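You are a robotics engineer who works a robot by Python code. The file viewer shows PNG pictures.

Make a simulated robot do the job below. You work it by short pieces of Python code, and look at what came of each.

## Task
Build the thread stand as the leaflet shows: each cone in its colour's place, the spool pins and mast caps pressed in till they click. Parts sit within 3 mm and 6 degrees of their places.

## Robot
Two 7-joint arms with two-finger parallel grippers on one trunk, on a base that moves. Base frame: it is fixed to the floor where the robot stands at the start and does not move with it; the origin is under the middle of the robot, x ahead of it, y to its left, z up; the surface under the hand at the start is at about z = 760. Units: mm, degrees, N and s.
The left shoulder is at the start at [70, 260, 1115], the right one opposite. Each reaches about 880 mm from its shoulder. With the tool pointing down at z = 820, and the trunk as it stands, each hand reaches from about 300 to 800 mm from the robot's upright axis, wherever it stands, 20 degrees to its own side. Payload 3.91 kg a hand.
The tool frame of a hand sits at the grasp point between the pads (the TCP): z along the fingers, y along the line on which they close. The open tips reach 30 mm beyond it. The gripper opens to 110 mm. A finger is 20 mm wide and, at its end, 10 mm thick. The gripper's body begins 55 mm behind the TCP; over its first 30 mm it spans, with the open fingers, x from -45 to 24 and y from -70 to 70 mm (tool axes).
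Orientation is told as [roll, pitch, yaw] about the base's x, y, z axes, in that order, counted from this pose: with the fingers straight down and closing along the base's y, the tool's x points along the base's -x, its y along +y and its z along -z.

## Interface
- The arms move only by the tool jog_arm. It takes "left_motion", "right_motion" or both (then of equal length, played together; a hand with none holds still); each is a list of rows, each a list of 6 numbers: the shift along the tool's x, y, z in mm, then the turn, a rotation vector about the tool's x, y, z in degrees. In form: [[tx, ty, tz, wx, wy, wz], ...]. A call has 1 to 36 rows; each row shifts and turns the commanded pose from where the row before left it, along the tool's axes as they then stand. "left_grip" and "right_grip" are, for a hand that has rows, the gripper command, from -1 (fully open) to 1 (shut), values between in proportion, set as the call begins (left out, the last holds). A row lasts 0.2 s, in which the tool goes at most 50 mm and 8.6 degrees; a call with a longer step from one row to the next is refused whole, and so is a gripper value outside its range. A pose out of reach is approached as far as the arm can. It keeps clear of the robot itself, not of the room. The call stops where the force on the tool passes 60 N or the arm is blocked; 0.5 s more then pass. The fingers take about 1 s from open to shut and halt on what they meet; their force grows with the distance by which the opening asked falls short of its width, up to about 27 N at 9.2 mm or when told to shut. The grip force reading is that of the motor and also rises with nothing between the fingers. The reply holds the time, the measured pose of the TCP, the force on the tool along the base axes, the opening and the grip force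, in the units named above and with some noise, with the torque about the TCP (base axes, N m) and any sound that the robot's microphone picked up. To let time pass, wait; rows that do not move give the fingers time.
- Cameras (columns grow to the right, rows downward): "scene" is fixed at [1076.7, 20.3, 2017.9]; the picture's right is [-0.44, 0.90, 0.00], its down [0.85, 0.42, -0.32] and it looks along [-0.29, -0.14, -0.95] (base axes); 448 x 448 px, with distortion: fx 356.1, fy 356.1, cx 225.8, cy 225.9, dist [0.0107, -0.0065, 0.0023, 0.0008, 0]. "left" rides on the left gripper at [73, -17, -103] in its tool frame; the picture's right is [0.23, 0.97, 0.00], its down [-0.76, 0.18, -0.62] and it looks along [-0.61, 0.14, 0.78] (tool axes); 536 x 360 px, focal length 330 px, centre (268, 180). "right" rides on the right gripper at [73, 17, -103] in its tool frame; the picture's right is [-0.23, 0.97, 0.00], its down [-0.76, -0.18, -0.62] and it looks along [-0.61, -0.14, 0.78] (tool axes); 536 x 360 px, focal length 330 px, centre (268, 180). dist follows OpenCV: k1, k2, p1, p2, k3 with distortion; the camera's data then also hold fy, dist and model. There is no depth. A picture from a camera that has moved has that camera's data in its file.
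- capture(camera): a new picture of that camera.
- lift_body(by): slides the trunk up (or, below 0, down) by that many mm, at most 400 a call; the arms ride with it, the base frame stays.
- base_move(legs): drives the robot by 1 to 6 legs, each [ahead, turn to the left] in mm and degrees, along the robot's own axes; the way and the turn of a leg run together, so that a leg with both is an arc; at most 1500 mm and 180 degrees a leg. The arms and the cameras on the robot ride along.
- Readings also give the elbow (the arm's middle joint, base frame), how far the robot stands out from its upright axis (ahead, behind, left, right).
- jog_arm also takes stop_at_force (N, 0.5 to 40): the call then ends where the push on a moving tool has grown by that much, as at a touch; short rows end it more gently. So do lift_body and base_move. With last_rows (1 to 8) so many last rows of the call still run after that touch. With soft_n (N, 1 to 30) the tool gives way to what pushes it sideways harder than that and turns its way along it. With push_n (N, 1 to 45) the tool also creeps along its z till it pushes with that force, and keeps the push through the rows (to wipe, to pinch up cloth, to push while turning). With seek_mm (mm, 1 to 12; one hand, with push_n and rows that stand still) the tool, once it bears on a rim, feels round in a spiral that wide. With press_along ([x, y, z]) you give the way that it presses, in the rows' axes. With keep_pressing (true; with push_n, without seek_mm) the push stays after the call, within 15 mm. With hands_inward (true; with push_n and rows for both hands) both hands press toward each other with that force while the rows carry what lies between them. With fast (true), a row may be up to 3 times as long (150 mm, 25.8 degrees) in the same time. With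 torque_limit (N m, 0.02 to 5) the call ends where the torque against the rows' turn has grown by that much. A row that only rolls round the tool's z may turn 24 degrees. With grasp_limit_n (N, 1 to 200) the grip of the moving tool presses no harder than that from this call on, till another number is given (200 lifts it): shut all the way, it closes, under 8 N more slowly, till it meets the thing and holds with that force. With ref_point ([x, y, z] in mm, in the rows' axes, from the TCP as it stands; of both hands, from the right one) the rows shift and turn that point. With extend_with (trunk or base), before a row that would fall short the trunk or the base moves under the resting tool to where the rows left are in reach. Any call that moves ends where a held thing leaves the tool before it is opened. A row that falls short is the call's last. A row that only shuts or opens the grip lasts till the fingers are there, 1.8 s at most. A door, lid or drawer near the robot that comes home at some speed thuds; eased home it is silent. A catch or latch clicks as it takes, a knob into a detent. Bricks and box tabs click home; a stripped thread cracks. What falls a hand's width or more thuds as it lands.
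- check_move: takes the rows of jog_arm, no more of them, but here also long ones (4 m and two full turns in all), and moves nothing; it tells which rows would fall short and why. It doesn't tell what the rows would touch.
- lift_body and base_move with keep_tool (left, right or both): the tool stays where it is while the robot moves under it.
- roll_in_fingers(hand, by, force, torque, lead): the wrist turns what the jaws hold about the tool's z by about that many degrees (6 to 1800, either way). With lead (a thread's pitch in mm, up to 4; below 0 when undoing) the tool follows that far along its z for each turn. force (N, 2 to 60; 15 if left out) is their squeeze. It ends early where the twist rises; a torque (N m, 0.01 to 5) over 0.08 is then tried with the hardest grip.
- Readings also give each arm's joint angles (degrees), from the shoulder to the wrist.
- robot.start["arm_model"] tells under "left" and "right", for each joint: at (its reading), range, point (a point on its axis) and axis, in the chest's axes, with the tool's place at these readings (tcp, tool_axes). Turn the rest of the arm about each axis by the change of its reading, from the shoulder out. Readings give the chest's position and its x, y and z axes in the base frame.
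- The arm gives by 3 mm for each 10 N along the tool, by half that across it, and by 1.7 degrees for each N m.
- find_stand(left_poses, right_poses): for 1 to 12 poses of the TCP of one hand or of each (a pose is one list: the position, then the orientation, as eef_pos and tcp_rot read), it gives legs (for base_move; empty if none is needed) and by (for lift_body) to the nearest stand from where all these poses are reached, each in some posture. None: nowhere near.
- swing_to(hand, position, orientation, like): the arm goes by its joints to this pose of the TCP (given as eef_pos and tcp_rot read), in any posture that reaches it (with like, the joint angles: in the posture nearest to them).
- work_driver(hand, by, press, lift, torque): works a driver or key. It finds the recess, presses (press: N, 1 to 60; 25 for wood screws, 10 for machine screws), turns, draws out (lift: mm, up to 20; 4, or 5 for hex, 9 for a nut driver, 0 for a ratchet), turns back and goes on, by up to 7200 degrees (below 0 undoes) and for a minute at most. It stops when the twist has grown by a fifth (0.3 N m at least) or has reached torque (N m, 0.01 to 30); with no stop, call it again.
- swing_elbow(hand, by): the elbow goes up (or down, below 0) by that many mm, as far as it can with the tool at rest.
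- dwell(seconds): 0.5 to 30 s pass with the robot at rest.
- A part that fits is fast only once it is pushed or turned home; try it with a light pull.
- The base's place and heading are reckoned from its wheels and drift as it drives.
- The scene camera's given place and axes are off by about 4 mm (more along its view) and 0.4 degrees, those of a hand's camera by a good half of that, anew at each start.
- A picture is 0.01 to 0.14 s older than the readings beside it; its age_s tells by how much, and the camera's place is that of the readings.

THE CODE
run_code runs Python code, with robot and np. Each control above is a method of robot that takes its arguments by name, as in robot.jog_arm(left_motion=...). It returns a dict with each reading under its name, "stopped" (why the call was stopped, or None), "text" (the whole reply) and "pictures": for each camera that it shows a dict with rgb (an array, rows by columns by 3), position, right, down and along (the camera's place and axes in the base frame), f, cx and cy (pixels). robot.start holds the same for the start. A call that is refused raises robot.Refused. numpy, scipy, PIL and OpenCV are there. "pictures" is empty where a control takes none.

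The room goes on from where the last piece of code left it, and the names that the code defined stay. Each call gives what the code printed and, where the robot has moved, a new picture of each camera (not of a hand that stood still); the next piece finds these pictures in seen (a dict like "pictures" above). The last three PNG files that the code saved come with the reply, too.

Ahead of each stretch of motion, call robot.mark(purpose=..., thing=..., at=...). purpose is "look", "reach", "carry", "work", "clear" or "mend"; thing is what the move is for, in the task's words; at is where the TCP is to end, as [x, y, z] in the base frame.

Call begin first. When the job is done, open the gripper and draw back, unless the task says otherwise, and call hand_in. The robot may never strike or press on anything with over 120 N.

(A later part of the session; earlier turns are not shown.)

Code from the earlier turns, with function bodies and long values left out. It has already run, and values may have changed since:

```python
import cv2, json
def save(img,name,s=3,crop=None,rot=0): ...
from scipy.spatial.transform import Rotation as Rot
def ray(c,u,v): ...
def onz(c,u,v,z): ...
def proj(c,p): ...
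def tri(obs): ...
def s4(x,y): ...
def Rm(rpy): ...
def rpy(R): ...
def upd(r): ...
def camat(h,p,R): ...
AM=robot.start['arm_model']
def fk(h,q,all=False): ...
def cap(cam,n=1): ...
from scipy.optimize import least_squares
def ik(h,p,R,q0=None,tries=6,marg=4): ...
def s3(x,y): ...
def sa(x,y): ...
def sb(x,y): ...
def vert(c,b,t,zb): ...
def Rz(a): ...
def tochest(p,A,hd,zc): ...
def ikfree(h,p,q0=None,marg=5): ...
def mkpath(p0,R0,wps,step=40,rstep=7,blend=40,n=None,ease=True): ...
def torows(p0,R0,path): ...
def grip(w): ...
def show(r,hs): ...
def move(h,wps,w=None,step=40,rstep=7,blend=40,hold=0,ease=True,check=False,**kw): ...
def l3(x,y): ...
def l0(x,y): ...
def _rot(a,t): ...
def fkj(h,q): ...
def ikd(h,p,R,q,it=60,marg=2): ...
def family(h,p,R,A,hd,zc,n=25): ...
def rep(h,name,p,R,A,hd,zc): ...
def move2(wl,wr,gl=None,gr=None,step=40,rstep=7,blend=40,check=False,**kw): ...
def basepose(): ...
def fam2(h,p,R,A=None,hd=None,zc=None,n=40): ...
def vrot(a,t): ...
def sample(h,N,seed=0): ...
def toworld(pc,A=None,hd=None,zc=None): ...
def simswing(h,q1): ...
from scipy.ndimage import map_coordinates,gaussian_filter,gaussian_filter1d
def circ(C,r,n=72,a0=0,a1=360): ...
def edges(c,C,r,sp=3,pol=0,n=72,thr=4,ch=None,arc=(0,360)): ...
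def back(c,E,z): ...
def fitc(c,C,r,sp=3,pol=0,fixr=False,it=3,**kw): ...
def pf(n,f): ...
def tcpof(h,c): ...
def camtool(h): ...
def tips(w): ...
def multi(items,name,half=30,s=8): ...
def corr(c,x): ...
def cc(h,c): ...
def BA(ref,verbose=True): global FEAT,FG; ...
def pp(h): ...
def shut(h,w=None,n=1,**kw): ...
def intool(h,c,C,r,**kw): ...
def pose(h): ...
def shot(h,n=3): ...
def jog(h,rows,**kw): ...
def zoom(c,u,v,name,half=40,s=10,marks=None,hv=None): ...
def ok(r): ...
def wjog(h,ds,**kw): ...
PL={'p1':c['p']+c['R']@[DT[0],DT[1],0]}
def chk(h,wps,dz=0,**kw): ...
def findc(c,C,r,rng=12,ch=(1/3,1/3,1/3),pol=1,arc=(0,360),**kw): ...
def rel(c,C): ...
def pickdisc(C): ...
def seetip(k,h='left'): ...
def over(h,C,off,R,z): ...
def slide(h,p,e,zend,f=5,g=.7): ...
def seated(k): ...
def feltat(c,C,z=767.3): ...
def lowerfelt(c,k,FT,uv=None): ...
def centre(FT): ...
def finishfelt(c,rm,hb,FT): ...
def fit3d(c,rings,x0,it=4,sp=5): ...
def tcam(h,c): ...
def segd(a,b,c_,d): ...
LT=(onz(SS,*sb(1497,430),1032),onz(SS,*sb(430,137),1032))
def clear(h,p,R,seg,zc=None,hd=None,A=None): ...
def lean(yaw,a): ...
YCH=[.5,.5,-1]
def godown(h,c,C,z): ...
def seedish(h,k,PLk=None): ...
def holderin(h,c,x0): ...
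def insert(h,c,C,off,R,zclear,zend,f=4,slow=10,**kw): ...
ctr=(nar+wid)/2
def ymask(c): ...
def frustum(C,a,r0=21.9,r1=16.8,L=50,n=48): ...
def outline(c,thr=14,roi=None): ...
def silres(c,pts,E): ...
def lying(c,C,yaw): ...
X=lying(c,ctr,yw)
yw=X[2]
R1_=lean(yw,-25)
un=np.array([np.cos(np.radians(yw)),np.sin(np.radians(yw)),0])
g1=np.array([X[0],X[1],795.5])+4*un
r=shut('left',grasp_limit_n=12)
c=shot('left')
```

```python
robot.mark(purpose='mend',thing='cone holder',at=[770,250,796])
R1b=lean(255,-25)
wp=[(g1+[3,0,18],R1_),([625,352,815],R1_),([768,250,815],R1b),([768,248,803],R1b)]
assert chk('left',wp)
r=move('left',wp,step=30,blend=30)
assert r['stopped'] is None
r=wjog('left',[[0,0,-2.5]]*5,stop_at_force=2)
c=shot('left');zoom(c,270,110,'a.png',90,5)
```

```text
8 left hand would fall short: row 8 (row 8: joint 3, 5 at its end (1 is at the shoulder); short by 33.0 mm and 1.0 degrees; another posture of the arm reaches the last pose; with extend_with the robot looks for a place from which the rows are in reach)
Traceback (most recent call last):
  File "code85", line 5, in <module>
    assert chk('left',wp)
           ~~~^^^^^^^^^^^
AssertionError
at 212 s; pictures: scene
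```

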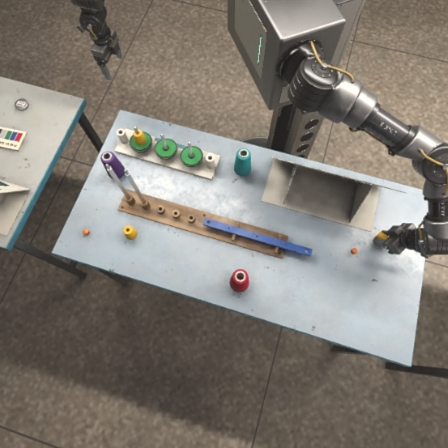

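```python
clear('left',(768,248,797),R1b,LT)
clear('left',(625,352,815),R1_,LT)
def chk2(h,wps,dz=0,step=30,rstep=7,blend=30):
    p0,R0=pose(h);w=[(np.array(p,float)-[0,0,dz],R) for p,R in wps]
    rows=torows(p0,R0,mkpath(p0,R0,w,step,rstep,blend))
    if len(rows)>36: rows=torows(p0,R0,mkpath(p0,R0,w,step,rstep,blend,n=36))
    r=robot.check_move(**{h+'_motion':rows});print(len(rows),r['text'][:150]);return ok(r)
for sp,yb in [((768,248),255),((750,260),255),((730,290),255),((720,250),255),((750,230),240),((700,330),250)]:
    print(sp,yb);Rb=lean(yb,-25)
    for st in (30,20):
        chk2('left',[(g1+[3,0,18],R1_),([625,352,815],R1_),([*sp,815],Rb),([*sp,796],Rb)],step=st)
```

```text
[768 248 797] [   0.  -25. -105.] err 0
    [-21.  88. -71.  62.  18.  47.  37.] elbow [ 669.  216. 1231.] upper 228 fore 270 j5 300 j6 344
    [ -0.  88. -93.  62.  21.  47.  40.] elbow [ 672.  214. 1230.] upper 227 fore 271 j5 299 j6 344
    [  24.   87. -122.   61.   28.   46.   44.] elbow [ 676.  209. 1227.] upper 226 fore 271 j5 298 j6 344
    [  38.   86. -140.   59.   35.   45.   49.] elbow [ 681.  204. 1222.] upper 224 fore 272 j5 297 j6 344
[625 352 815] [   0.  -25. -111.] err 0
    [-55.  79. -68.  53.  57.  44.  45.] elbow [ 610.  255. 1209.] upper 211 fore 191 j5 208 j6 242
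    [-40.  77. -92.  46.  69.  38.  55.] elbow [ 609.  251. 1190.] upper 199 fore 191 j5 217 j6 242
    [ -30.   73. -116.   35.   82.   28.   68.] elbow [ 599.  249. 1164.] upper 180 fore 185 j5 233 j6 242
(768, 248) 255
12 left hand would fall short: row 11, 12 (row 11: joint 3, 5 at its end (1 is at the shoulder); short by 20.0 mm and 1.0 degrees; another posture of the
18 left hand would fall short: row 17, 18 (row 17: joint 3, 5 at its end (1 is at the shoulder); short by 17.0 mm and 0.0 degrees; another posture of the
(750, 260) 255
12 left hand would fall short: row 12 (row 12: joint 3, 5 at its end (1 is at the shoulder); short by 14.0 mm and 0.0 degrees; another posture of the arm
17 left hand would fall short: row 17 (row 17: joint 3, 5 at its end (1 is at the shoulder); short by 11.0 mm and 0.0 degrees; another posture of the arm
(730, 290) 255
11 left hand would fall short: row 10, 11 (row 10: joint 3, 5 at its end (1 is at the shoulder); short by 27.0 mm and 1.0 degrees; another posture of the
15 left hand would fall short: row 13, 14, 15 (row 13: joint 3, 5 at its end (1 is at the shoulder); short by 11.0 mm and 0.0 degrees; another posture of
(720, 250) 255
11 every row is in reach
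16 every row is in reach
(750, 230) 240
12 left hand would fall short: row 11, 12 (row 11: joint 3, 5 at its end (1 is at the shoulder); short by 20.0 mm and 1.0 degrees; another posture of the
18 left hand would fall short: row 17, 18 (row 17: joint 3, 5 at its end (1 is at the shoulder); short by 17.0 mm and 1.0 degrees; another posture of the
(700, 330) 250
9 left hand would fall short: row 6, 7, 8, 9 (row 6: joint 3, 5 at its end (1 is at the shoulder); short by 15.0 mm and 0.0 degrees; another posture of 
13 left hand would fall short: row 9, 10, 11, 12, 13 (row 9: joint 3, 5 at its end (1 is at the shoulder); short by 14.0 mm and 0.0 degrees; another post
at 212 s; pictures: scene
```

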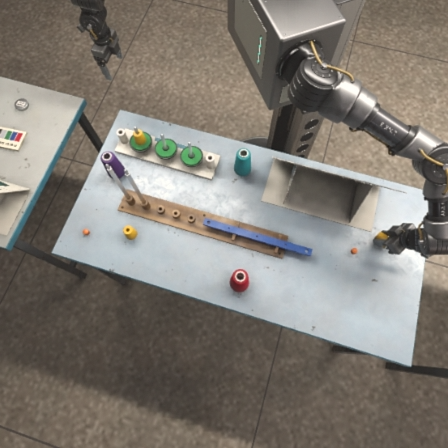

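```python
sp=np.array([720,248,796.]);R2_=lean(255,50);un=np.array([np.cos(np.radians(255)),np.sin(np.radians(255)),0])
wp=[(g1+[3,0,18],R1_),([625,345,815],R1_),([720,248,815],R1b),([720,248,803],R1b)]
a=chk2('left',wp+[(sp,R1b),(sp+22*un-[0,0,4],R2_)]);clear('left',sp+22*un-[0,0,4],R2_,LT)
assert a
r=move('left',wp,step=30,blend=30)
assert r['stopped'] is None
r=wjog('left',[[0,0,-2.5]]*5,stop_at_force=2)
c=shot('left');zoom(c,270,110,'a.png',90,5)
```

```text
22 left hand would fall short: row 20, 21 (row 20: joint 3, 5 at its end (1 is at the shoulder); short by 3.0 mm and 6.0 degrees; another posture of the 
[714. 227. 792.] [   0.   50. -105.] err 0
    [  63.   68. -144.  102.  -65.  -44.   81.] elbow [ 748.  100. 1180.] upper 212 fore 233 j5 236 j6 223
    [  33.   75. -101.  100.  -77.  -52.   73.] elbow [ 709.  154. 1166.] upper 202 fore 232 j5 244 j6 223
    [ 23.  75. -86.  99. -80. -53.  71.] elbow [ 698.  165. 1160.] upper 198 fore 230 j5 246 j6 223
    [ 13.  75. -74.  99. -82. -55.  70.] elbow [ 688.  174. 1155.] upper 194 fore 227 j5 247 j6 223
Traceback (most recent call last):
  File "code87", line 5, in <module>
    assert a
           ^
AssertionError
at 212 s; pictures: scene
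```

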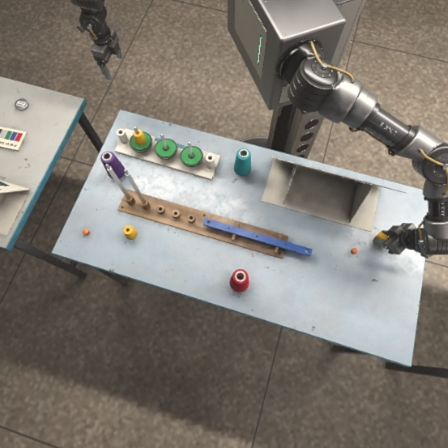

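```python
def branchA(h,p,R,zc,A=None,hd=None):
    A0,h0,z0=basepose();A=A or A0;hd=h0 if hd is None else hd;pc=tochest(p,A,hd,zc);Rc=Rz(-hd)@R;rg=np.array(AM[h]['range']);best=(-99,None,None)
    az=np.degrees(np.arctan2(abs(pc[1])*np.sign(pc[1])*(1 if h=='left' else -1)-260,pc[0]-70))
    for j3 in (-135,-115):
        for j7 in (-90,90):
            e,q,pts=ikd(h,pc,Rc,[90,np.clip(az+30,-15,140),j3,80,-55,5,j7],it=40,marg=0)
            if e<1 and q[2]<-80 and q[4]<0 and q[0]>45:
                m=np.minimum(q-rg[:,0],rg[:,1]-q).min()
                if m>best[0]: best=(m,q,(Rz(hd)@pts.T).T+[A[0],A[1],zc])
    return best
res=[]
for zc in (1275,1215):
  for sp in [(720,250),(780,200),(800,120),(850,130),(850,-200),(860,-280)]:
    for yb in range(120,361,30):
        un_=np.array([np.cos(np.radians(yb)),np.sin(np.radians(yb)),0]);P0=np.array([*sp,796.])
        ms=[branchA('left',P0+k*un_,lean(yb,a),zc)[0] for a,k in ((-25,0),(12,10),(50,22))]
        if min(ms)>0: res.append((round(min(ms)),zc,sp,yb,np.round(ms)))
for x in sorted(res,key=lambda x:-x[0])[:25]: print(x)
```

```text
(19, 1215, (800, 120), 210, array([23., 30., 19.]))
(18, 1275, (850, -200), 180, array([18., 30., 34.]))
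(16, 1275, (860, -280), 180, array([16., 30., 24.]))
(16, 1215, (850, 130), 210, array([21., 30., 16.]))
(12, 1275, (850, 130), 240, array([22., 20., 12.]))
(10, 1275, (850, 130), 210, array([19., 20., 10.]))
(9, 1275, (850, 130), 270, array([13., 20.,  9.]))
(8, 1275, (720, 250), 270, array([ 9.,  8., 13.]))
(7, 1275, (780, 200), 300, array([12., 11.,  7.]))
(7, 1215, (720, 250), 120, array([18., 20.,  7.]))
(7, 1215, (720, 250), 240, array([18., 26.,  7.]))
(7, 1215, (800, 120), 120, array([10., 23.,  7.]))
(7, 1215, (800, 120), 150, array([12., 21.,  7.]))
(6, 1215, (780, 200), 120, array([12., 21.,  6.]))
(5, 1275, (800, 120), 240, array([ 8., 20.,  5.]))
(5, 1215, (720, 250), 330, array([13., 23.,  5.]))
(5, 1215, (780, 200), 150, array([13., 20.,  5.]))
(5, 1215, (850, 130), 150, array([12., 22.,  5.]))
(4, 1275, (720, 250), 300, array([ 9.,  4., 12.]))
(4, 1215, (720, 250), 300, array([16., 27.,  4.]))
(3, 1275, (720, 250), 120, array([5., 3., 5.]))
(3, 1275, (850, 130), 150, array([17.,  7.,  3.]))
(3, 1275, (850, -200), 210, array([25., 24.,  3.]))
(3, 1275, (850, -200), 240, array([36., 17.,  3.]))
(3, 1275, (860, -280), 210, array([19., 20.,  3.]))
at 212 s; pictures: none, as the robot has not moved
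```

```python
Lg=shot('left');sp=np.array([868,-220,796.]);R1b=lean(180,-25);R2_=lean(180,50);un=np.array([-1.,0,0])
wp1=[(g1+[3,0,18],R1_),([625,342,818],R1_),([715,245,825],lean(245,-25))]
wp2=[([765,60,880],lean(230,-25)),([780,-110,900],lean(210,-25)),([865,-218,870],R1b),([868,-220,803],R1b)]
assert chk2('left',wp1+wp2+[(sp,R1b),(sp+22*un-[0,0,4],R2_)],step=38)
r=move('left',wp1,step=30,blend=30)
def footin(c):
    a=c['rgb'].astype(float);m=((a[...,0]<110)&(ymask(c)>-5))[40:130,250:340];n,lab,st,cen=cv2.connectedComponentsWithStats((gaussian_filter(a[...,0],1)[55:115,265:325]<120).astype(np.uint8));k=1+np.argmax(st[1:,4]);return cen[k]+[265,55]
c=shot('left');E0=outline(Lg,roi=(290,100));E1=outline(c,roi=(290,100));print(E0.min(0),E0.max(0),E1.min(0),E1.max(0))
```

```text
35 every row is in reach
t=214.3 stopped=None
 left pos [716.2, 243.7, 823.1] rot [-0.3, -24.9, -114.7] F [-0.4, 0.3, -0.5] M [0.0, -0.01, 0.04] w 36.1 gf 10.3 elbow [568.1, 273.3, 1188.9] q [114.8, 114.9, -142.4, 66.0, -71.0, 24.1, -29.3]
 chest [197.6, -216.0, 1272.4] base [194.1, -213.8, -42.1]
 left joints allow a turn about the tool's z of: [180.0, -210.0]
[224.  29.] [359. 186.] [224.  29.] [359. 185.]
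at 214 s; pictures: scene, left
```

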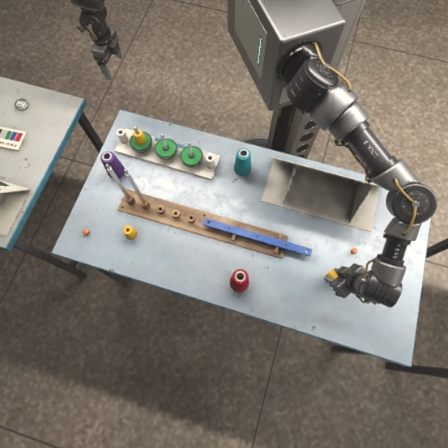

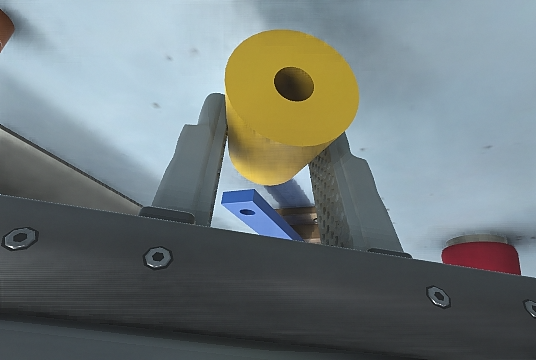

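```python
robot.mark(purpose='mend',thing='cone holder',at=[868,-220,796])
wp2=[([762,70,880],lean(230,-25)),([778,-120,895],lean(208,-25)),([865,-218,860],R1b),([868,-220,804],R1b)]
assert chk2('left',wp2+[(sp,R1b),(sp+22*un-[0,0,4],R2_)],step=36)
r=move('left',wp2,step=36,blend=30)
assert r['stopped'] is None
r=wjog('left',[[0,0,-2.5]]*6,stop_at_force=2)
```

```text
28 every row is in reach
t=218.2 stopped=None
 left pos [863.2, -222.7, 805.8] rot [-0.1, -24.9, 179.7] F [-0.3, -0.2, -0.3] M [0.01, -0.01, 0.02] w 36.1 gf 10.2 elbow [788.8, -116.7, 1191.8] q [78.1, 37.1, -126.2, 51.5, -61.4, 39.2, -30.5]
 chest [196.8, -215.3, 1272.4] base [194.1, -213.8, -42.1]
 left joints allow a turn about the tool's z of: [150.0, -220.0]
t=220.0 stopped=stopped in row 6 (left hand): the force on the tool changed by as much as was asked; the commanded pose now lies on the row's line, as far along as the tool got
 left pos [864.2, -220.9, 796.1] rot [-0.1, -24.9, 179.8] F [0.4, -0.6, 0.0] M [-0.01, -0.02, 0.02] w 36.1 gf 10.5 elbow [786.9, -124.7, 1182.0] q [76.5, 35.8, -126.9, 48.7, -60.3, 40.4, -31.0]
 chest [196.8, -215.0, 1272.4] base [194.1, -213.8, -42.1]
 left joints allow a turn about the tool's z of: [150.0, -220.0]
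 stopped in row 6 (left hand): the force on the tool changed by as much as was asked; the commanded pose now lies on the row's line, as far along as the tool got
at 220 s; pictures: scene, left
```

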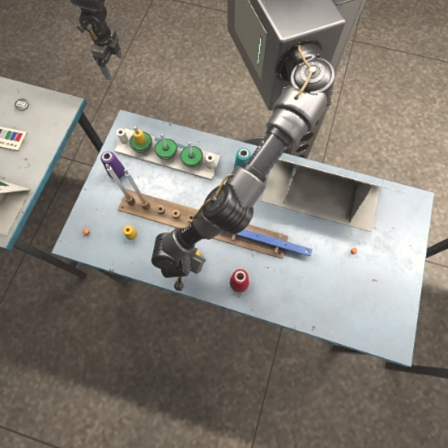

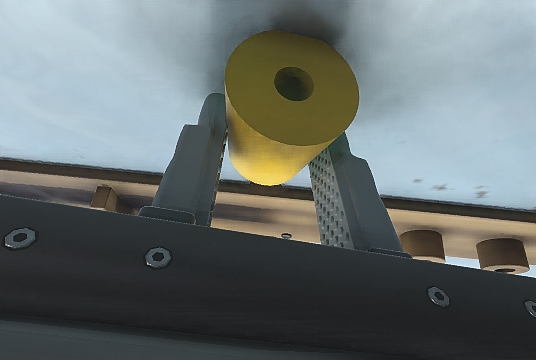

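```python
r=shut('left',68);c=shot('left')
def lying(c,C,yaw,zc=777.6):
    E=outline(c,roi=proj(c,C))[::2]
    def mk(x): return frustum(np.array([x[0],x[1],zc]),np.array([np.cos(np.radians(x[2])),np.sin(np.radians(x[2])),-.095]))
    s=least_squares(lambda x:silres(c,mk(x[:3]*[1,1,1]),E),[C[0],C[1],yaw],loss='cauchy',f_scale=1.5,diff_step=1e-4);print('lying',s.x,'mad',np.median(np.abs(s.fun)))
    zoom(c,*proj(c,[*s.x[:2],779]),'a.png',90,5,marks=[proj(c,mk(s.x))]);return s.x
X=lying(c,[868,-221.5,779],180)
assert abs(X[2]-180)<6
R2_=lean(X[2],50);un=np.array([np.cos(np.radians(X[2])),np.sin(np.radians(X[2])),0]);g2=np.array([X[0],X[1],792.5])+26.4*un
robot.mark(purpose='mend',thing='cone holder',at=g2.round().tolist())
wp=[(np.array([X[0],X[1],801])+14*un,lean(X[2],12)),(g2,R2_)]
assert chk2('left',wp)
r=move('left',wp,rstep=7,blend=5)
c=shot('left');X2=lying(c,[X[0],X[1],779],X[2]);print(rel(c,[X2[0],X2[1],777.6]))
```

```text
t=220.7 stopped=None
 left pos [864.2, -220.9, 795.9] rot [-0.1, -24.9, 179.8] F [0.7, -0.1, -1.3] M [0.02, -0.01, 0.01] w 68.2 gf 0.0 elbow [786.9, -124.7, 1182.0] q [76.5, 35.8, -126.9, 48.6, -60.3, 40.5, -31.1]
 chest [196.9, -214.9, 1272.5] base [194.1, -213.8, -42.1]
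 left joints allow a turn about the tool's z of: [150.0, -220.0]
lying [ 865.86 -220.95  179.63] mad 32.3182590835571
12 every row is in reach
t=223.7 stopped=None
 left pos [837.9, -221.5, 793.3] rot [0.5, 50.0, 180.0] F [-0.4, -0.6, -0.1] M [0.01, -0.03, -0.01] w 68.2 gf 0.0 elbow [777.4, -80.7, 1141.9] q [66.5, 41.3, -119.4, 100.8, -64.0, -74.2, 20.0]
 chest [196.9, -215.0, 1272.4] base [194.1, -213.8, -42.1]
 left joints allow a turn about the tool's z of: [220.0, -360.0]
lying [ 865.88 -221.91  180.94] mad 0.657904711568541
[ 6.08  0.18 31.25]
at 224 s; pictures: scene, left, a.png
```

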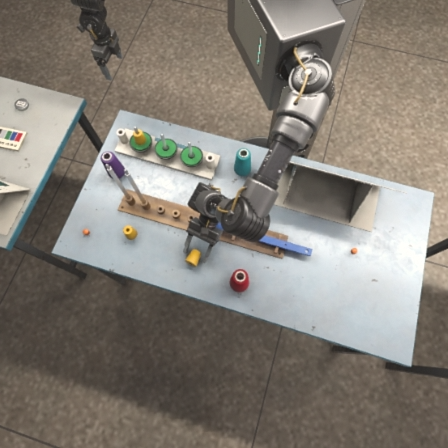

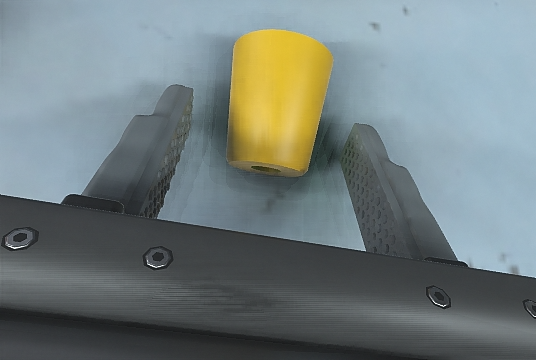

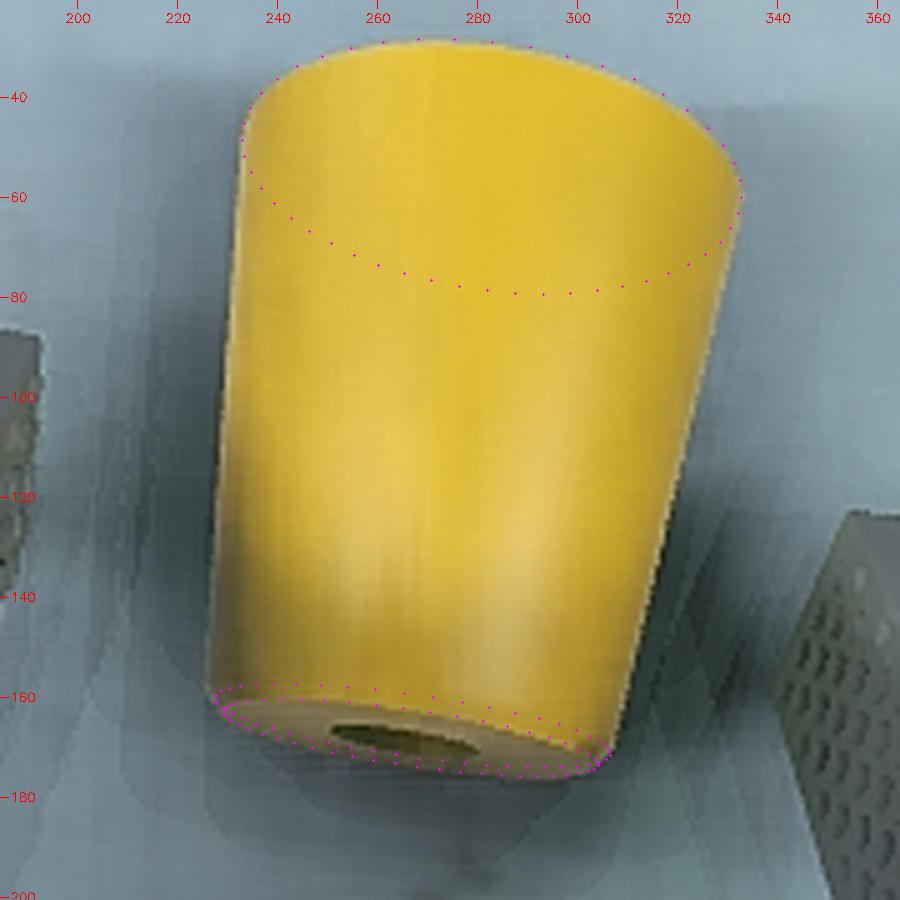

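```python
r=shut('left',grasp_limit_n=12)
def inhand(h,c,x0,draw=True):
    """holder pose in tool: centre xyz, axis angle in xz plane, axis tilt toward y"""
    ct=tcam(h,c);E=outline(ct,roi=proj(ct,x0[:3]))[::2]
    def ax(x): return np.array([np.sin(np.radians(x[3])),np.sin(np.radians(x[4])),np.cos(np.radians(x[3]))])
    def mk(x): return frustum(x[:3],ax(x))
    f=lambda x:silres(ct,mk(x),E)
    def jac(x): return np.stack([(f(x+d)-f(x-d))/.2 for d in np.eye(5)*.1],1)
    s=least_squares(f,np.array(x0,float),jac=jac,loss='cauchy',f_scale=.8);print('in hand',s.x,'mad',np.median(np.abs(s.fun)))
    if draw: zoom(c,*proj(ct,x0[:3]),'a.png',90,5,marks=[proj(ct,mk(s.x))])
    return s.x,ax(s.x)/np.linalg.norm(ax(s.x))
c=shot('left');H0,a0=inhand('left',c,[6.1,.2,31.25,-134.5,0])
p,R=pose('left')
r=move('left',[(p+[2,0,12],R),(p+[12,0,32],lean(180,35))],step=15)
c=shot('left');H1,a1=inhand('left',c,H0)
```

```text
t=226.1 stopped=None
 left pos [839.3, -220.9, 794.6] rot [0.4, 50.0, 179.9] F [-0.1, -0.1, 0.1] M [0.04, 0.05, 0.0] w 35.5 gf 10.3 elbow [778.5, -80.5, 1138.1] q [66.5, 41.4, -119.4, 100.8, -63.9, -74.1, 19.7]
 chest [196.9, -215.0, 1272.4] base [194.1, -213.8, -42.1]
 left joints allow a turn about the tool's z of: [220.0, -360.0]
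in hand [   5.83   -0.02   30.12 -132.78    1.39] mad 0.5108540678632587
t=227.4 stopped=None
 left pos [851.2, -219.5, 827.2] rot [-0.1, 34.9, 179.9] F [0.3, -0.4, -0.2] M [-0.03, -0.03, 0.02] w 35.5 gf 10.0 elbow [792.7, -43.4, 1200.7] q [76.6, 48.7, -119.5, 105.0, -57.6, -52.8, 7.2]
 chest [197.4, -216.2, 1276.1] base [194.1, -213.8, -42.1]
 left joints allow a turn about the tool's z of: [190.0, -180.0]
in hand [   5.85   -0.09   29.94 -133.39    1.3 ] mad 0.42981603825955594
at 227 s; pictures: scene, left, a.png
```

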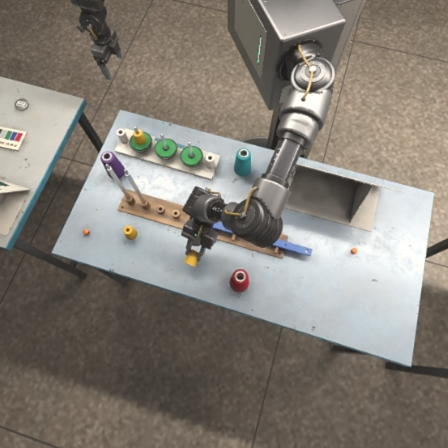

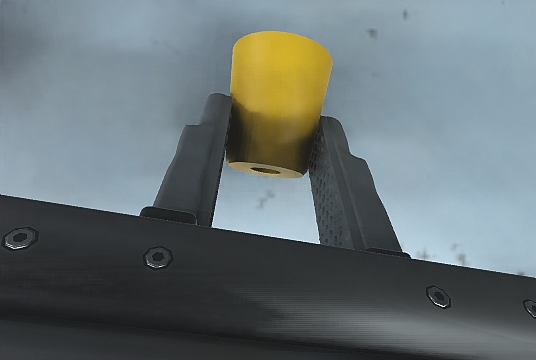

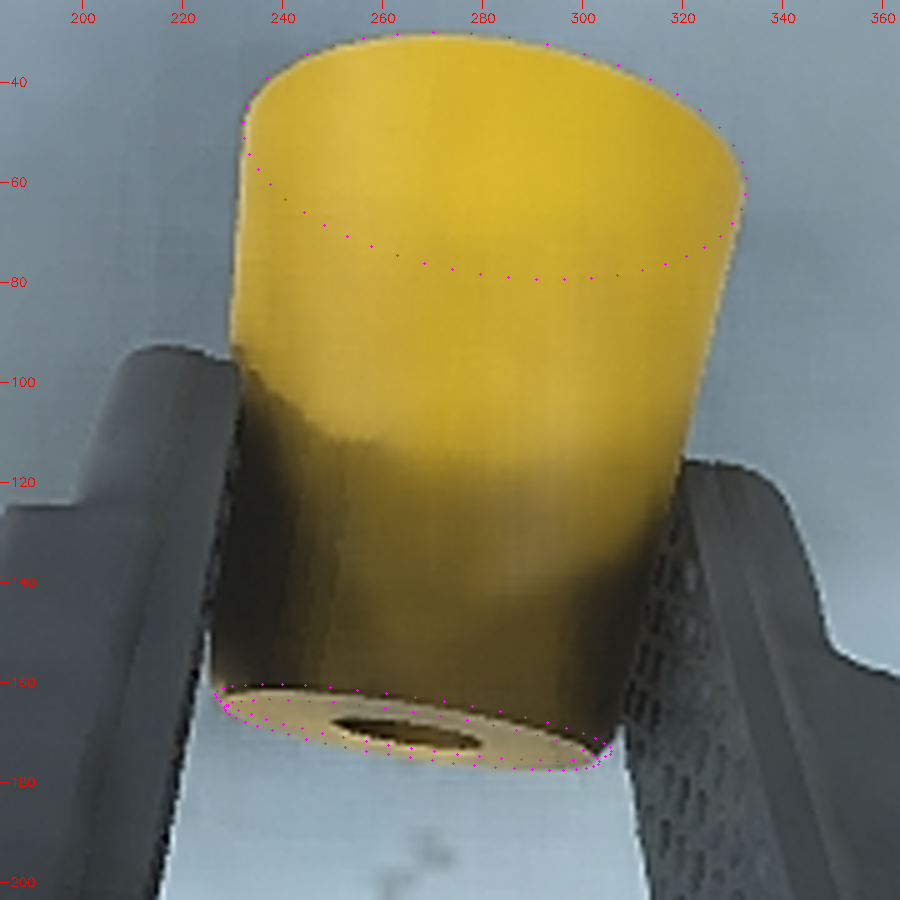

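```python
def upright(a,yaw):
    R=lean(yaw,np.degrees(np.arctan2(a[0],-a[2])));v=R@a;ax=np.cross(v,[0,0,1]);return Rot.from_rotvec(ax).as_matrix()@R
aa=np.array([np.sin(np.radians(-134.2)),np.sin(np.radians(.8)),np.cos(np.radians(-134.2))])
RU=upright(aa,212);HBt=H1[:3]-25*aa;print(RU@aa,RU@HBt,rpy(RU))
hov=np.array([*PL['p3'][:2],914])-RU@HBt;hov[:2]+=np.array([.85,.53])*0
wp=[([800,-235,900],lean(190,0)),([660,-330,970],RU),(hov,RU)]
assert chk2('left',wp+[(hov-[0,0,100],RU)],step=38)
robot.mark(purpose='carry',thing='cone holder',at=(hov-[0,0,98]).round().tolist())
r=move('left',wp,step=38,blend=40)
c=shot('left');H2,a2=inhand('left',c,H1,draw=False)
zoom(c,270,80,'a.png',90,6,marks=[proj(c,circ([*PL['p3'][:2],901.4],3,12)),proj(c,circ([*PL['p3'][:2],896],6,24))])
```

```text
[-0.  0.  1.] [-14.61  -9.44 -50.07] [   1.15  -45.79 -148.82]
20 every row is in reach
t=231.5 stopped=None
 left pos [539.8, -405.0, 962.0] rot [1.1, -46.0, -148.7] F [-0.1, -1.2, -0.8] M [0.05, 0.0, 0.03] w 35.5 gf 10.2 elbow [790.6, -84.8, 1183.2] q [72.2, 42.4, -92.2, 121.2, -44.6, 5.2, 56.8]
 chest [197.0, -216.7, 1273.6] base [194.1, -213.8, -42.1]
 left joints allow a turn about the tool's z of: [230.0, -110.0]
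in hand [   6.86   -0.59   27.57 -132.48    1.42] mad 0.5135747340159795
at 232 s; pictures: scene, left, a.png
```

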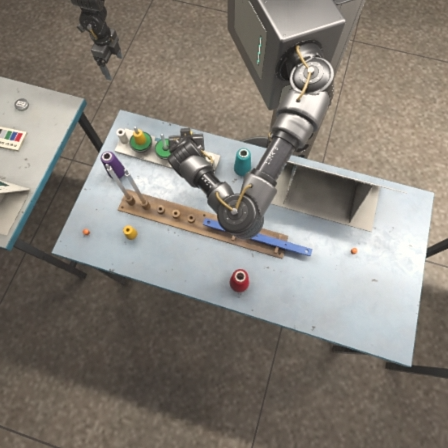

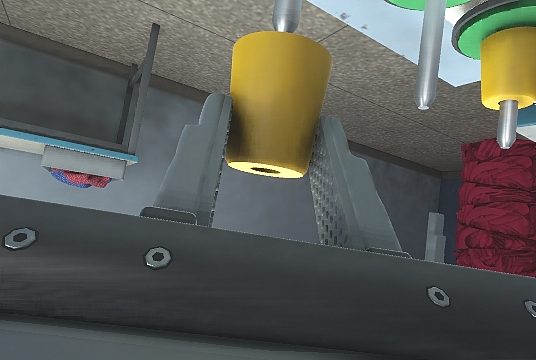

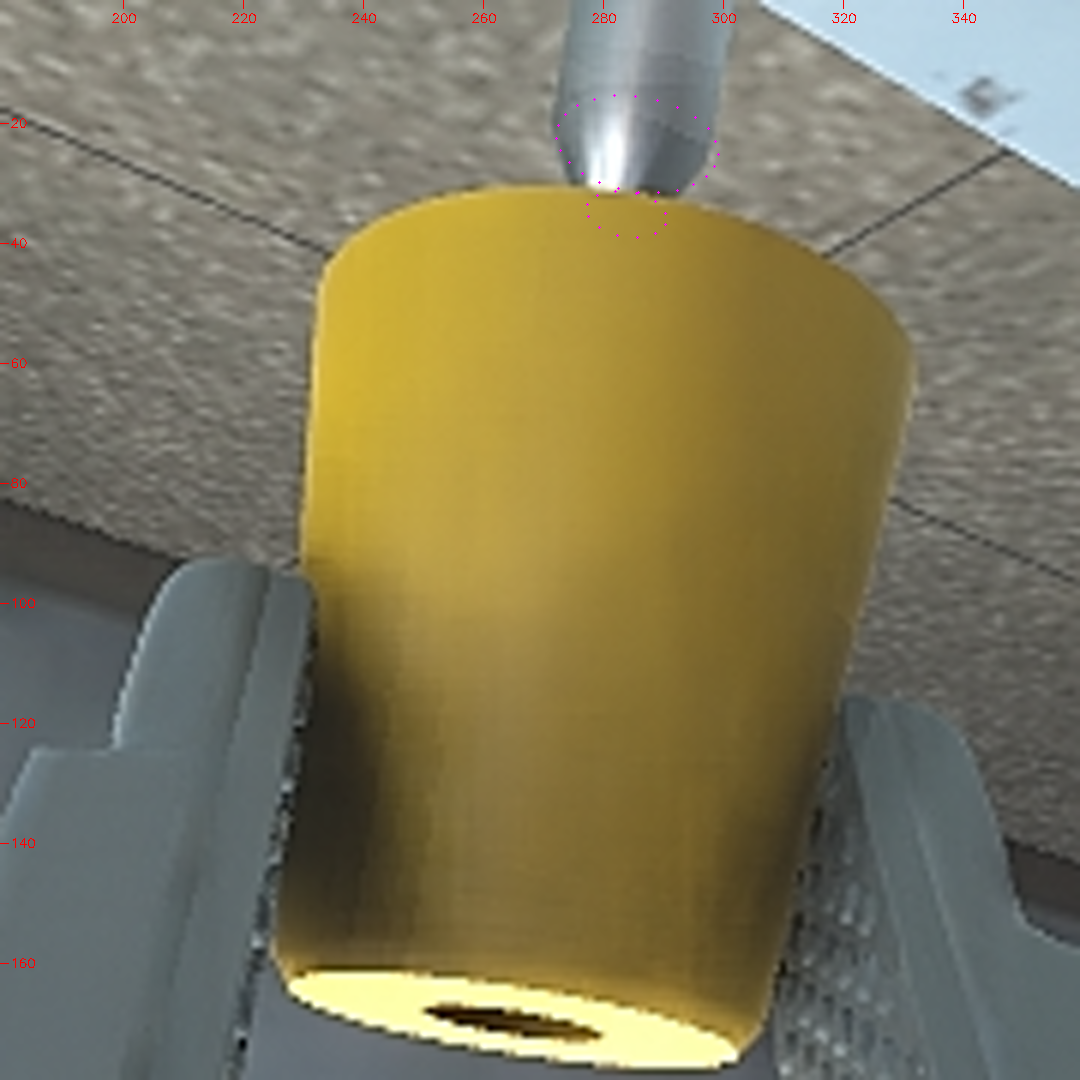

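```python
zoom(c,465,115,'a.png',60,9,marks=[proj(c,circ([*PL[k][:2],901.4],3,12)) for k in ('p1','p2')]+[proj(c,circ([*PL[k][:2],895.4],6,24)) for k in ('p1','p2')],hv=45)
print(proj(c,[*PL['p2'][:2],901.4]),proj(c,[*PL['p1'][:2],901.4]),proj(c,[*PL['p3'][:2],895.4]))
print('holder foot world',c['p']+c['R']@HBt,PL['p3'])
```

```text
[424.37 107.29] [506.31 147.17] [285.81  22.51]
holder foot world [ 524.62 -414.37  912.11] [ 524.2 -413.6    0. ]
at 232 s; pictures: a.png
```

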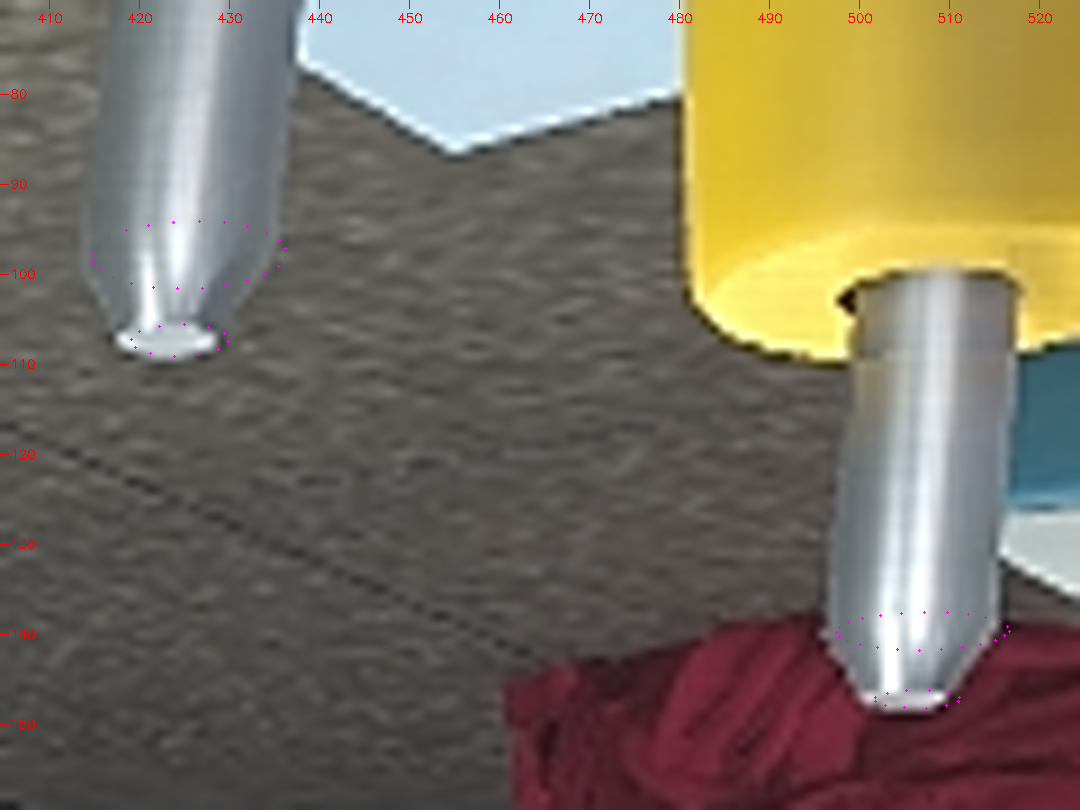

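```python
r=insert('left',c,PL['p3']+[-.2,.2,0],HBt,c['R'],957,858,slow=12)
c=shot('left');print('foot',c['p']+c['R']@HBt);zoom(c,270,100,'a.png',100,5)
```

```text
t=236.7 stopped=stopped in row 23 (left hand): the force on the tool changed by as much as was asked; the commanded pose now lies on the row's line, as far along as the tool got
 left pos [538.4, -405.4, 866.1] rot [1.1, -46.0, -148.7] F [-0.2, 0.0, 0.8] M [-0.01, -0.03, -0.01] w 35.5 gf 10.2 elbow [773.1, -90.2, 1126.8] q [62.8, 39.7, -96.9, 110.0, -38.8, 3.9, 43.4]
 chest [195.9, -216.2, 1273.7] base [194.1, -213.8, -42.1]
 left joints allow a turn about the tool's z of: [220.0, -130.0]
 stopped in row 23 (left hand): the force on the tool changed by as much as was asked; the commanded pose now lies on the row's line, as far along as the tool got
foot [ 524.2  -414.51  815.93]
at 237 s; pictures: scene, left, a.png
```

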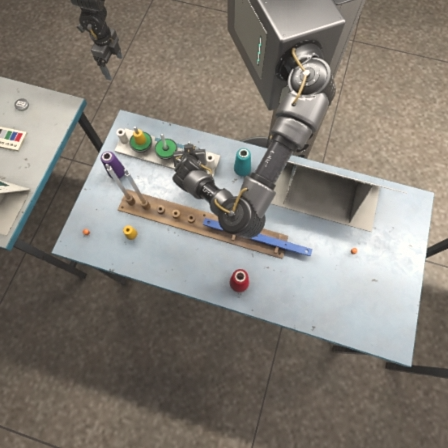

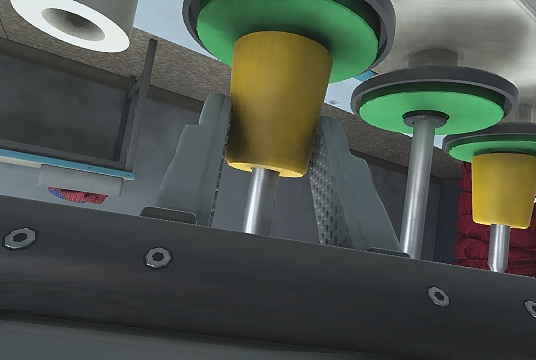

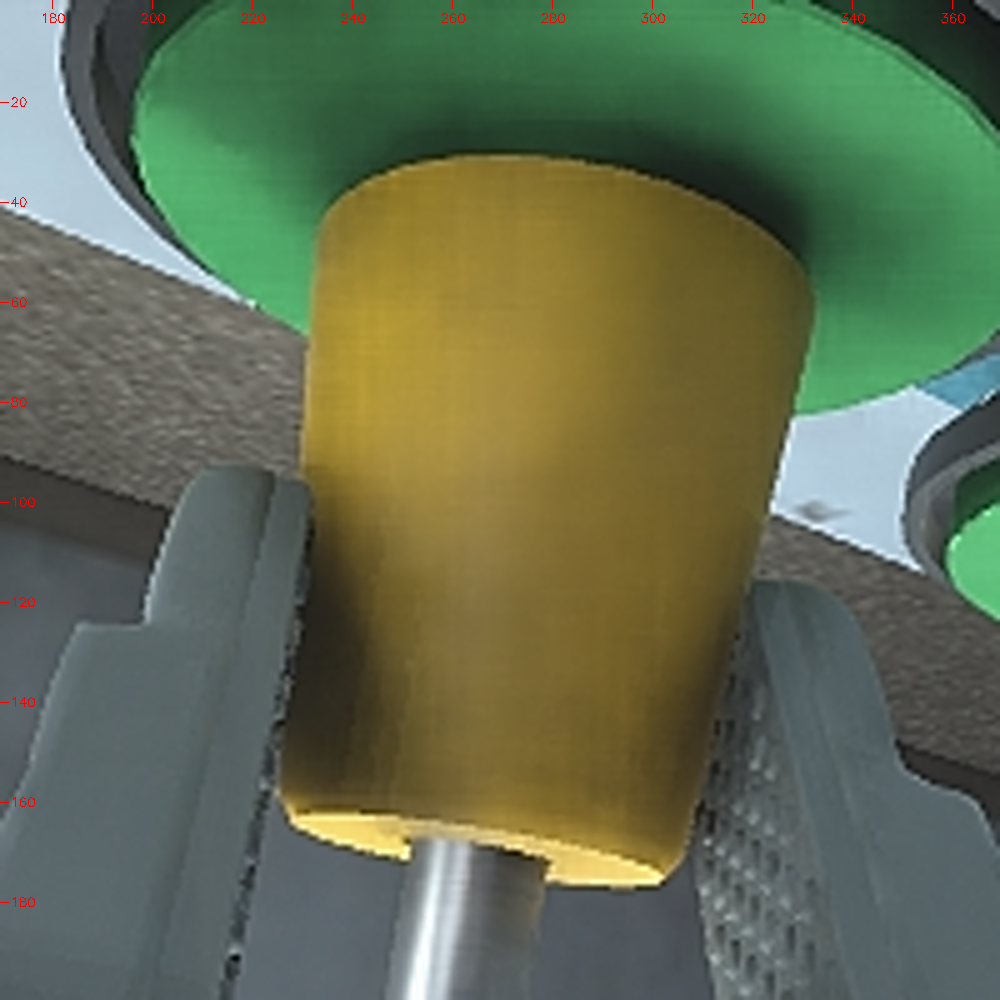

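```python
robot.mark(purpose='clear',thing='cone holder',at=[600,-365,950])
r=shut('left',66)
M2=([769,-477,760],[769,-477,1062])
for yw_,la in [(260,-25),(245,-28),(275,-30)]:
    R=lean(yw_,la);m,q,pts=branchA('left',(885.5,-469,815),R,1273)
    if q is None: print(yw_,la,'none');clear('left',(885.5,-469,815),R,M2);continue
    print(yw_,la,m,q.round(),'fore %.0f j5 %.0f j6 %.0f'%(segd(pts[3],pts[4],*M2),segd(pts[4],pts[4],*M2),segd(pts[5],pts[5],*M2)))
clear('left',(885.5,-469,815),lean(260,-25),M2)
p,R=pose('left');RY=lean(260,-25);gy=np.array([885.5,-472,815])+3.6*np.r_[RY[:2,0]/np.linalg.norm(RY[:2,0]),0]
wpy=[(p-R[:,2]*75+[0,0,10],R),([700,-300,935],lean(235,-35)),([870,-350,900],RY),(gy-RY[:,2]*70,RY)]
chk2('left',wpy+[(gy,RY),(gy+[0,15,60],RY),([860,-330,920],RY),([690,-310,975],lean(235,-25)),([560,-450,980],lean(205,-25)),([541,-517,970],lean(205,-25)),([541,-517,868],lean(205,-25))],step=45)
```

```text
t=237.4 stopped=None
 left pos [537.6, -403.7, 867.6] rot [1.1, -46.0, -148.7] F [-0.3, 1.0, 0.2] M [0.01, -0.03, -0.02] w 65.8 gf 0.0 elbow [770.2, -92.7, 1128.9] q [62.7, 39.8, -96.9, 110.1, -38.7, 3.8, 43.3]
 chest [195.8, -216.2, 1273.7] base [194.1, -213.8, -42.1]
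 left joints allow a turn about the tool's z of: [220.0, -130.0]
260 -25 31.77286879611337 [  76.   25. -115.   48.  -35.   21.   67.] fore 156 j5 156 j6 157
245 -28 26.627774308426183 [  75.   21. -120.   36.  -33.   37.   53.] fore 163 j5 163 j6 178
275 -30 36.43616719361722 [  74.   31. -111.   59.  -29.    8.   81.] fore 168 j5 168 j6 149
[ 886. -469.  815.] [   0.  -25. -100.] err 0
    [  81.   23. -135.   51.  -18.   26.   84.] elbow [ 765. -208. 1197.] upper 301 fore 157 j5 157 j6 157
    [  76.   25. -116.   48.  -34.   22.   68.] elbow [ 763. -197. 1174.] upper 302 fore 156 j5 156 j6 157
    [ 69.  24. -92.  40. -50.  13.  49.] elbow [ 754. -196. 1146.] upper 293 fore 165 j5 165 j6 157
30 every row is in reach
at 237 s; pictures: scene, left
```

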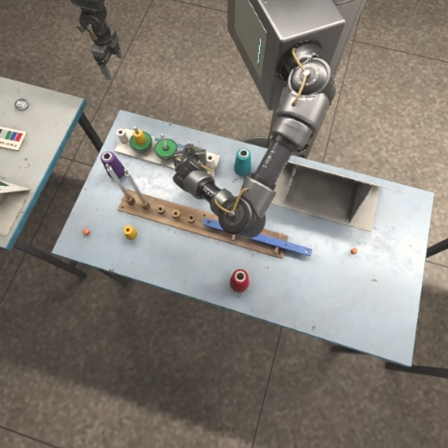

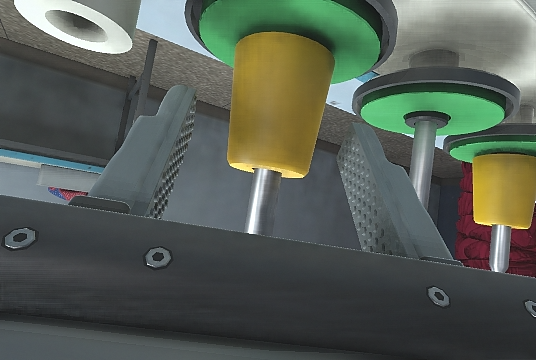

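```python
robot.mark(purpose='reach',thing='cone holder',at=gy.round().tolist())
r=move('left',wpy,step=42,blend=30)
c=shot('left');L16=c
f=findc(c,[885.5,-472,809.5],6.5,8,ch=(.5,.5,0),pol=1);pf('hole',f);g=fitc(c,f['C'],16,3,thr=2);pf('top',g)
zoom(c,268,90,'a.png',70,7,marks=[f['E'],g['E']])
```

```text
t=241.1 stopped=None
 left pos [891.4, -440.4, 878.4] rot [0.1, -25.0, -100.3] F [0.2, 0.1, 0.3] M [-0.01, -0.01, 0.0] w 65.8 gf 0.1 elbow [787.2, -141.6, 1193.1] q [76.1, 34.5, -95.5, 59.6, -51.6, 10.3, 58.2]
 chest [197.4, -217.4, 1276.4] base [194.1, -213.8, -42.1]
 left joints allow a turn about the tool's z of: [260.0, -140.0]
hole [ 888.56 -473.58  809.5 ] r 6.51 n 72 mad 0.07 [274.46  87.34]
top [ 888.55 -473.5   809.5 ] r 15.97 n 66 mad 0.11 [274.45  87.22]
at 241 s; pictures: scene, left, a.png
```

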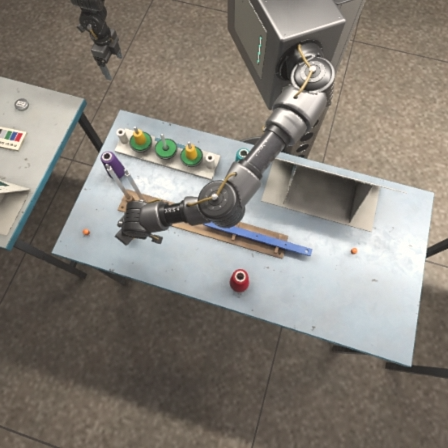

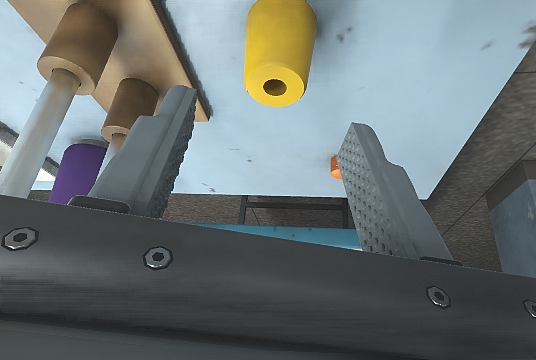

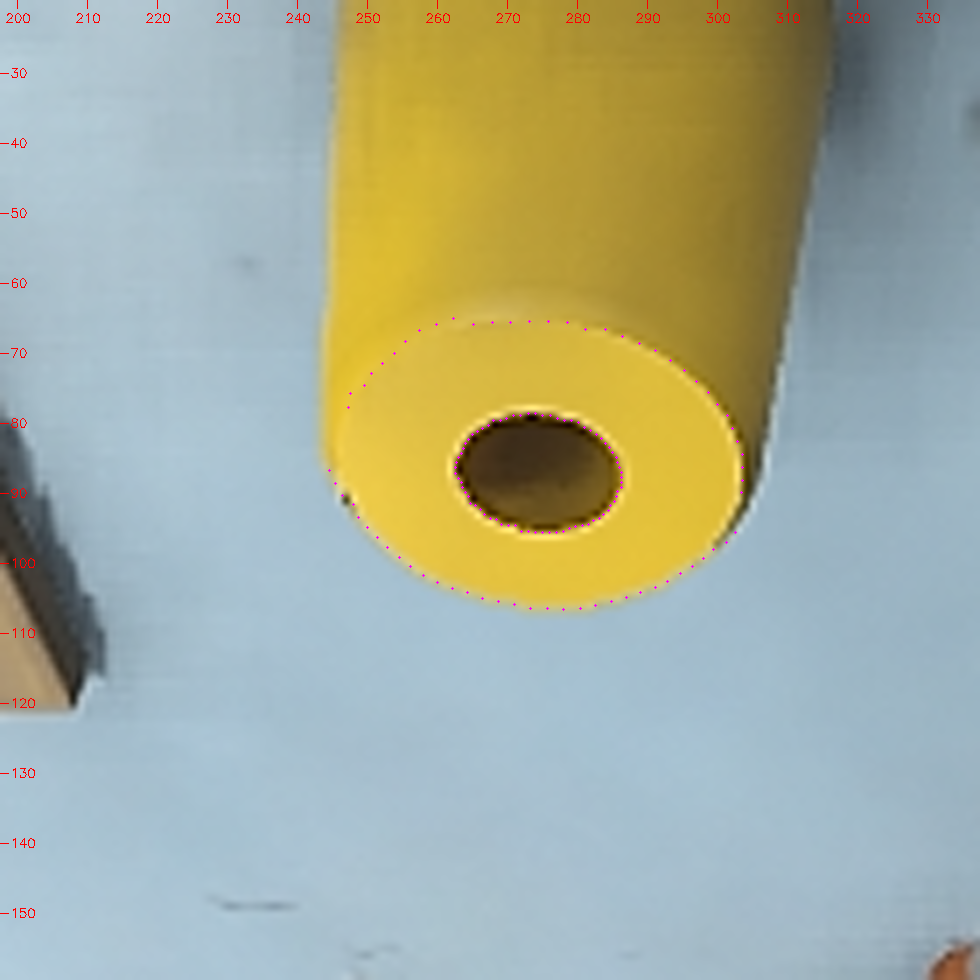

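```python
gy=np.array([*f['C'][:2],814.5])+3.6*np.r_[RY[:2,0]/np.linalg.norm(RY[:2,0]),0]
r=move('left',[(gy+[2,12,30],RY),(gy,RY)],step=25,blend=10)
r=shut('left',grasp_limit_n=12)
def hworld(h,c,C):
    f=findc(c,C,6.5,5,ch=(.5,.5,0),pol=1);g=fitc(c,f['C'],16,2,thr=2);b=fitc(c,f['C']-[0,0,50],21.8,4,ch=YCH,pol=-1,arc=(np.degrees(np.arctan2(c['R'][1,0],c['R'][0,0]))-60,np.degrees(np.arctan2(c['R'][1,0],c['R'][0,0]))+60),fixr=True)
    print('top in tool',rel(c,f['C']),f['uv'],'r %.2f %.2f'%(f['r'],g['r']),'foot',rel(c,b['C']),b['uv'],b['n']);return rel(c,f['C']),rel(c,b['C'])
c=shot('left');T0,B0_=hworld('left',c,f['C'])
robot.mark(purpose='carry',thing='cone holder',at=[541,-517,870])
p,R=pose('left');r=move('left',[(p+[0,3,18],R)],step=10,hold=1)
c=shot('left');T1,B1_=hworld('left',c,c['p']+c['R']@T0)
```

```text
t=242.6 stopped=None
 left pos [886.8, -471.9, 815.6] rot [0.0, -25.0, -99.9] F [-0.3, -0.5, -0.1] M [-0.02, 0.01, 0.01] w 65.8 gf 0.0 elbow [758.4, -194.7, 1152.7] q [70.7, 24.7, -97.6, 43.1, -46.4, 14.4, 53.9]
 chest [197.4, -217.6, 1276.4] base [194.1, -213.8, -42.1]
 left joints allow a turn about the tool's z of: [260.0, -360.0]
t=245.5 stopped=None
 left pos [887.2, -471.6, 815.7] rot [0.2, -25.0, -99.9] F [0.4, -0.3, 0.4] M [0.0, -0.01, 0.0] w 36.0 gf 10.4 elbow [758.4, -194.7, 1152.7] q [70.6, 24.7, -97.6, 43.0, -46.5, 14.4, 53.8]
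 chest [197.3, -217.6, 1276.4] base [194.1, -213.8, -42.1]
 left joints allow a turn about the tool's z of: [260.0, -360.0]
top in tool [-0.12 -0.19  6.14] [270.84 156.21] r 6.52 15.94 foot [21.23 -0.4  51.35] [280.66  61.28] 72
t=246.8 stopped=None
 left pos [886.9, -466.2, 835.2] rot [0.1, -25.0, -99.8] F [0.0, 0.5, -0.3] M [-0.01, -0.01, -0.03] w 36.0 gf 10.6 elbow [767.3, -180.1, 1167.3] q [72.1, 27.2, -96.2, 47.8, -48.4, 12.5, 54.9]
 chest [197.3, -217.6, 1276.4] base [194.1, -213.8, -42.1]
 left joints allow a turn about the tool's z of: [260.0, -360.0]
top in tool [-0.13 -0.2   6.14] [270.83 156.21] r 6.52 15.95 foot [21.31 -0.39 51.31] [280.72  61.16] 72
at 247 s; pictures: scene, left
```

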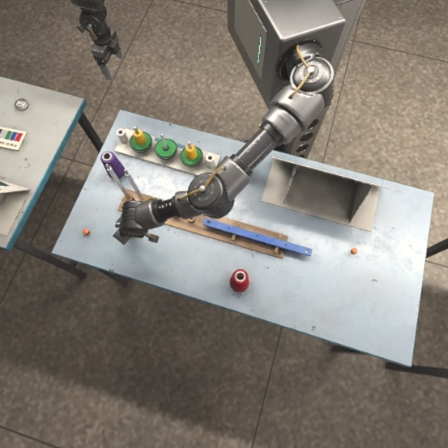

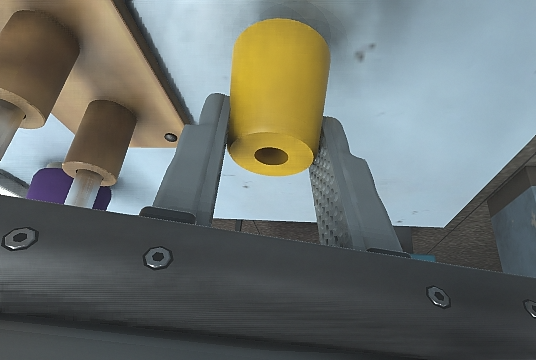

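```python
RZ=lean(205,-25);hov=np.array([*PL['p2'][:2],914])-RZ@B1_
wp=[([875,-345,900],RY),([690,-310,975],lean(235,-25)),([585,-430,980],RZ),(hov,RZ)]
assert chk2('left',wp+[(hov-[0,0,100],RZ)],step=40)
r=move('left',wp,step=40,blend=40)
c=shot('left');T2,B2_=hworld('left',c,c['p']+c['R']@T0)
t=findc(c,[*PL['p1'][:2],901.4],3,5,pol=-1);pf('p1 tip',t);print(t['C'][:2]-PL['p1'][:2],'foot',c['p']+c['R']@B2_)
zoom(c,*t['uv'],'a.png',40,8,marks=[t['E']])
```

```text
19 every row is in reach
t=250.6 stopped=None
 left pos [541.8, -519.4, 968.6] rot [-0.1, -24.9, -155.0] F [0.7, 0.8, -0.1] M [-0.01, 0.0, -0.01] w 36.0 gf 10.4 elbow [746.8, -264.0, 1235.9] q [84.0, 15.6, -94.1, 99.0, -63.7, 5.9, 60.1]
 chest [197.1, -215.4, 1277.2] base [194.1, -213.8, -42.1]
 left joints allow a turn about the tool's z of: [250.0, -110.0]
top in tool [-0.09 -0.19  6.12] [270.88 156.16] r 6.48 16.03 foot [21.2  -0.39 51.36] [280.67  61.35] 72
p1 tip [ 555.79 -622.67  901.4 ] r 3.07 n 72 mad 0.09 [435.74 122.19]
[-0.61 -0.27] foot [ 539.78 -520.28  912.82]
at 251 s; pictures: scene, left, a.png
```

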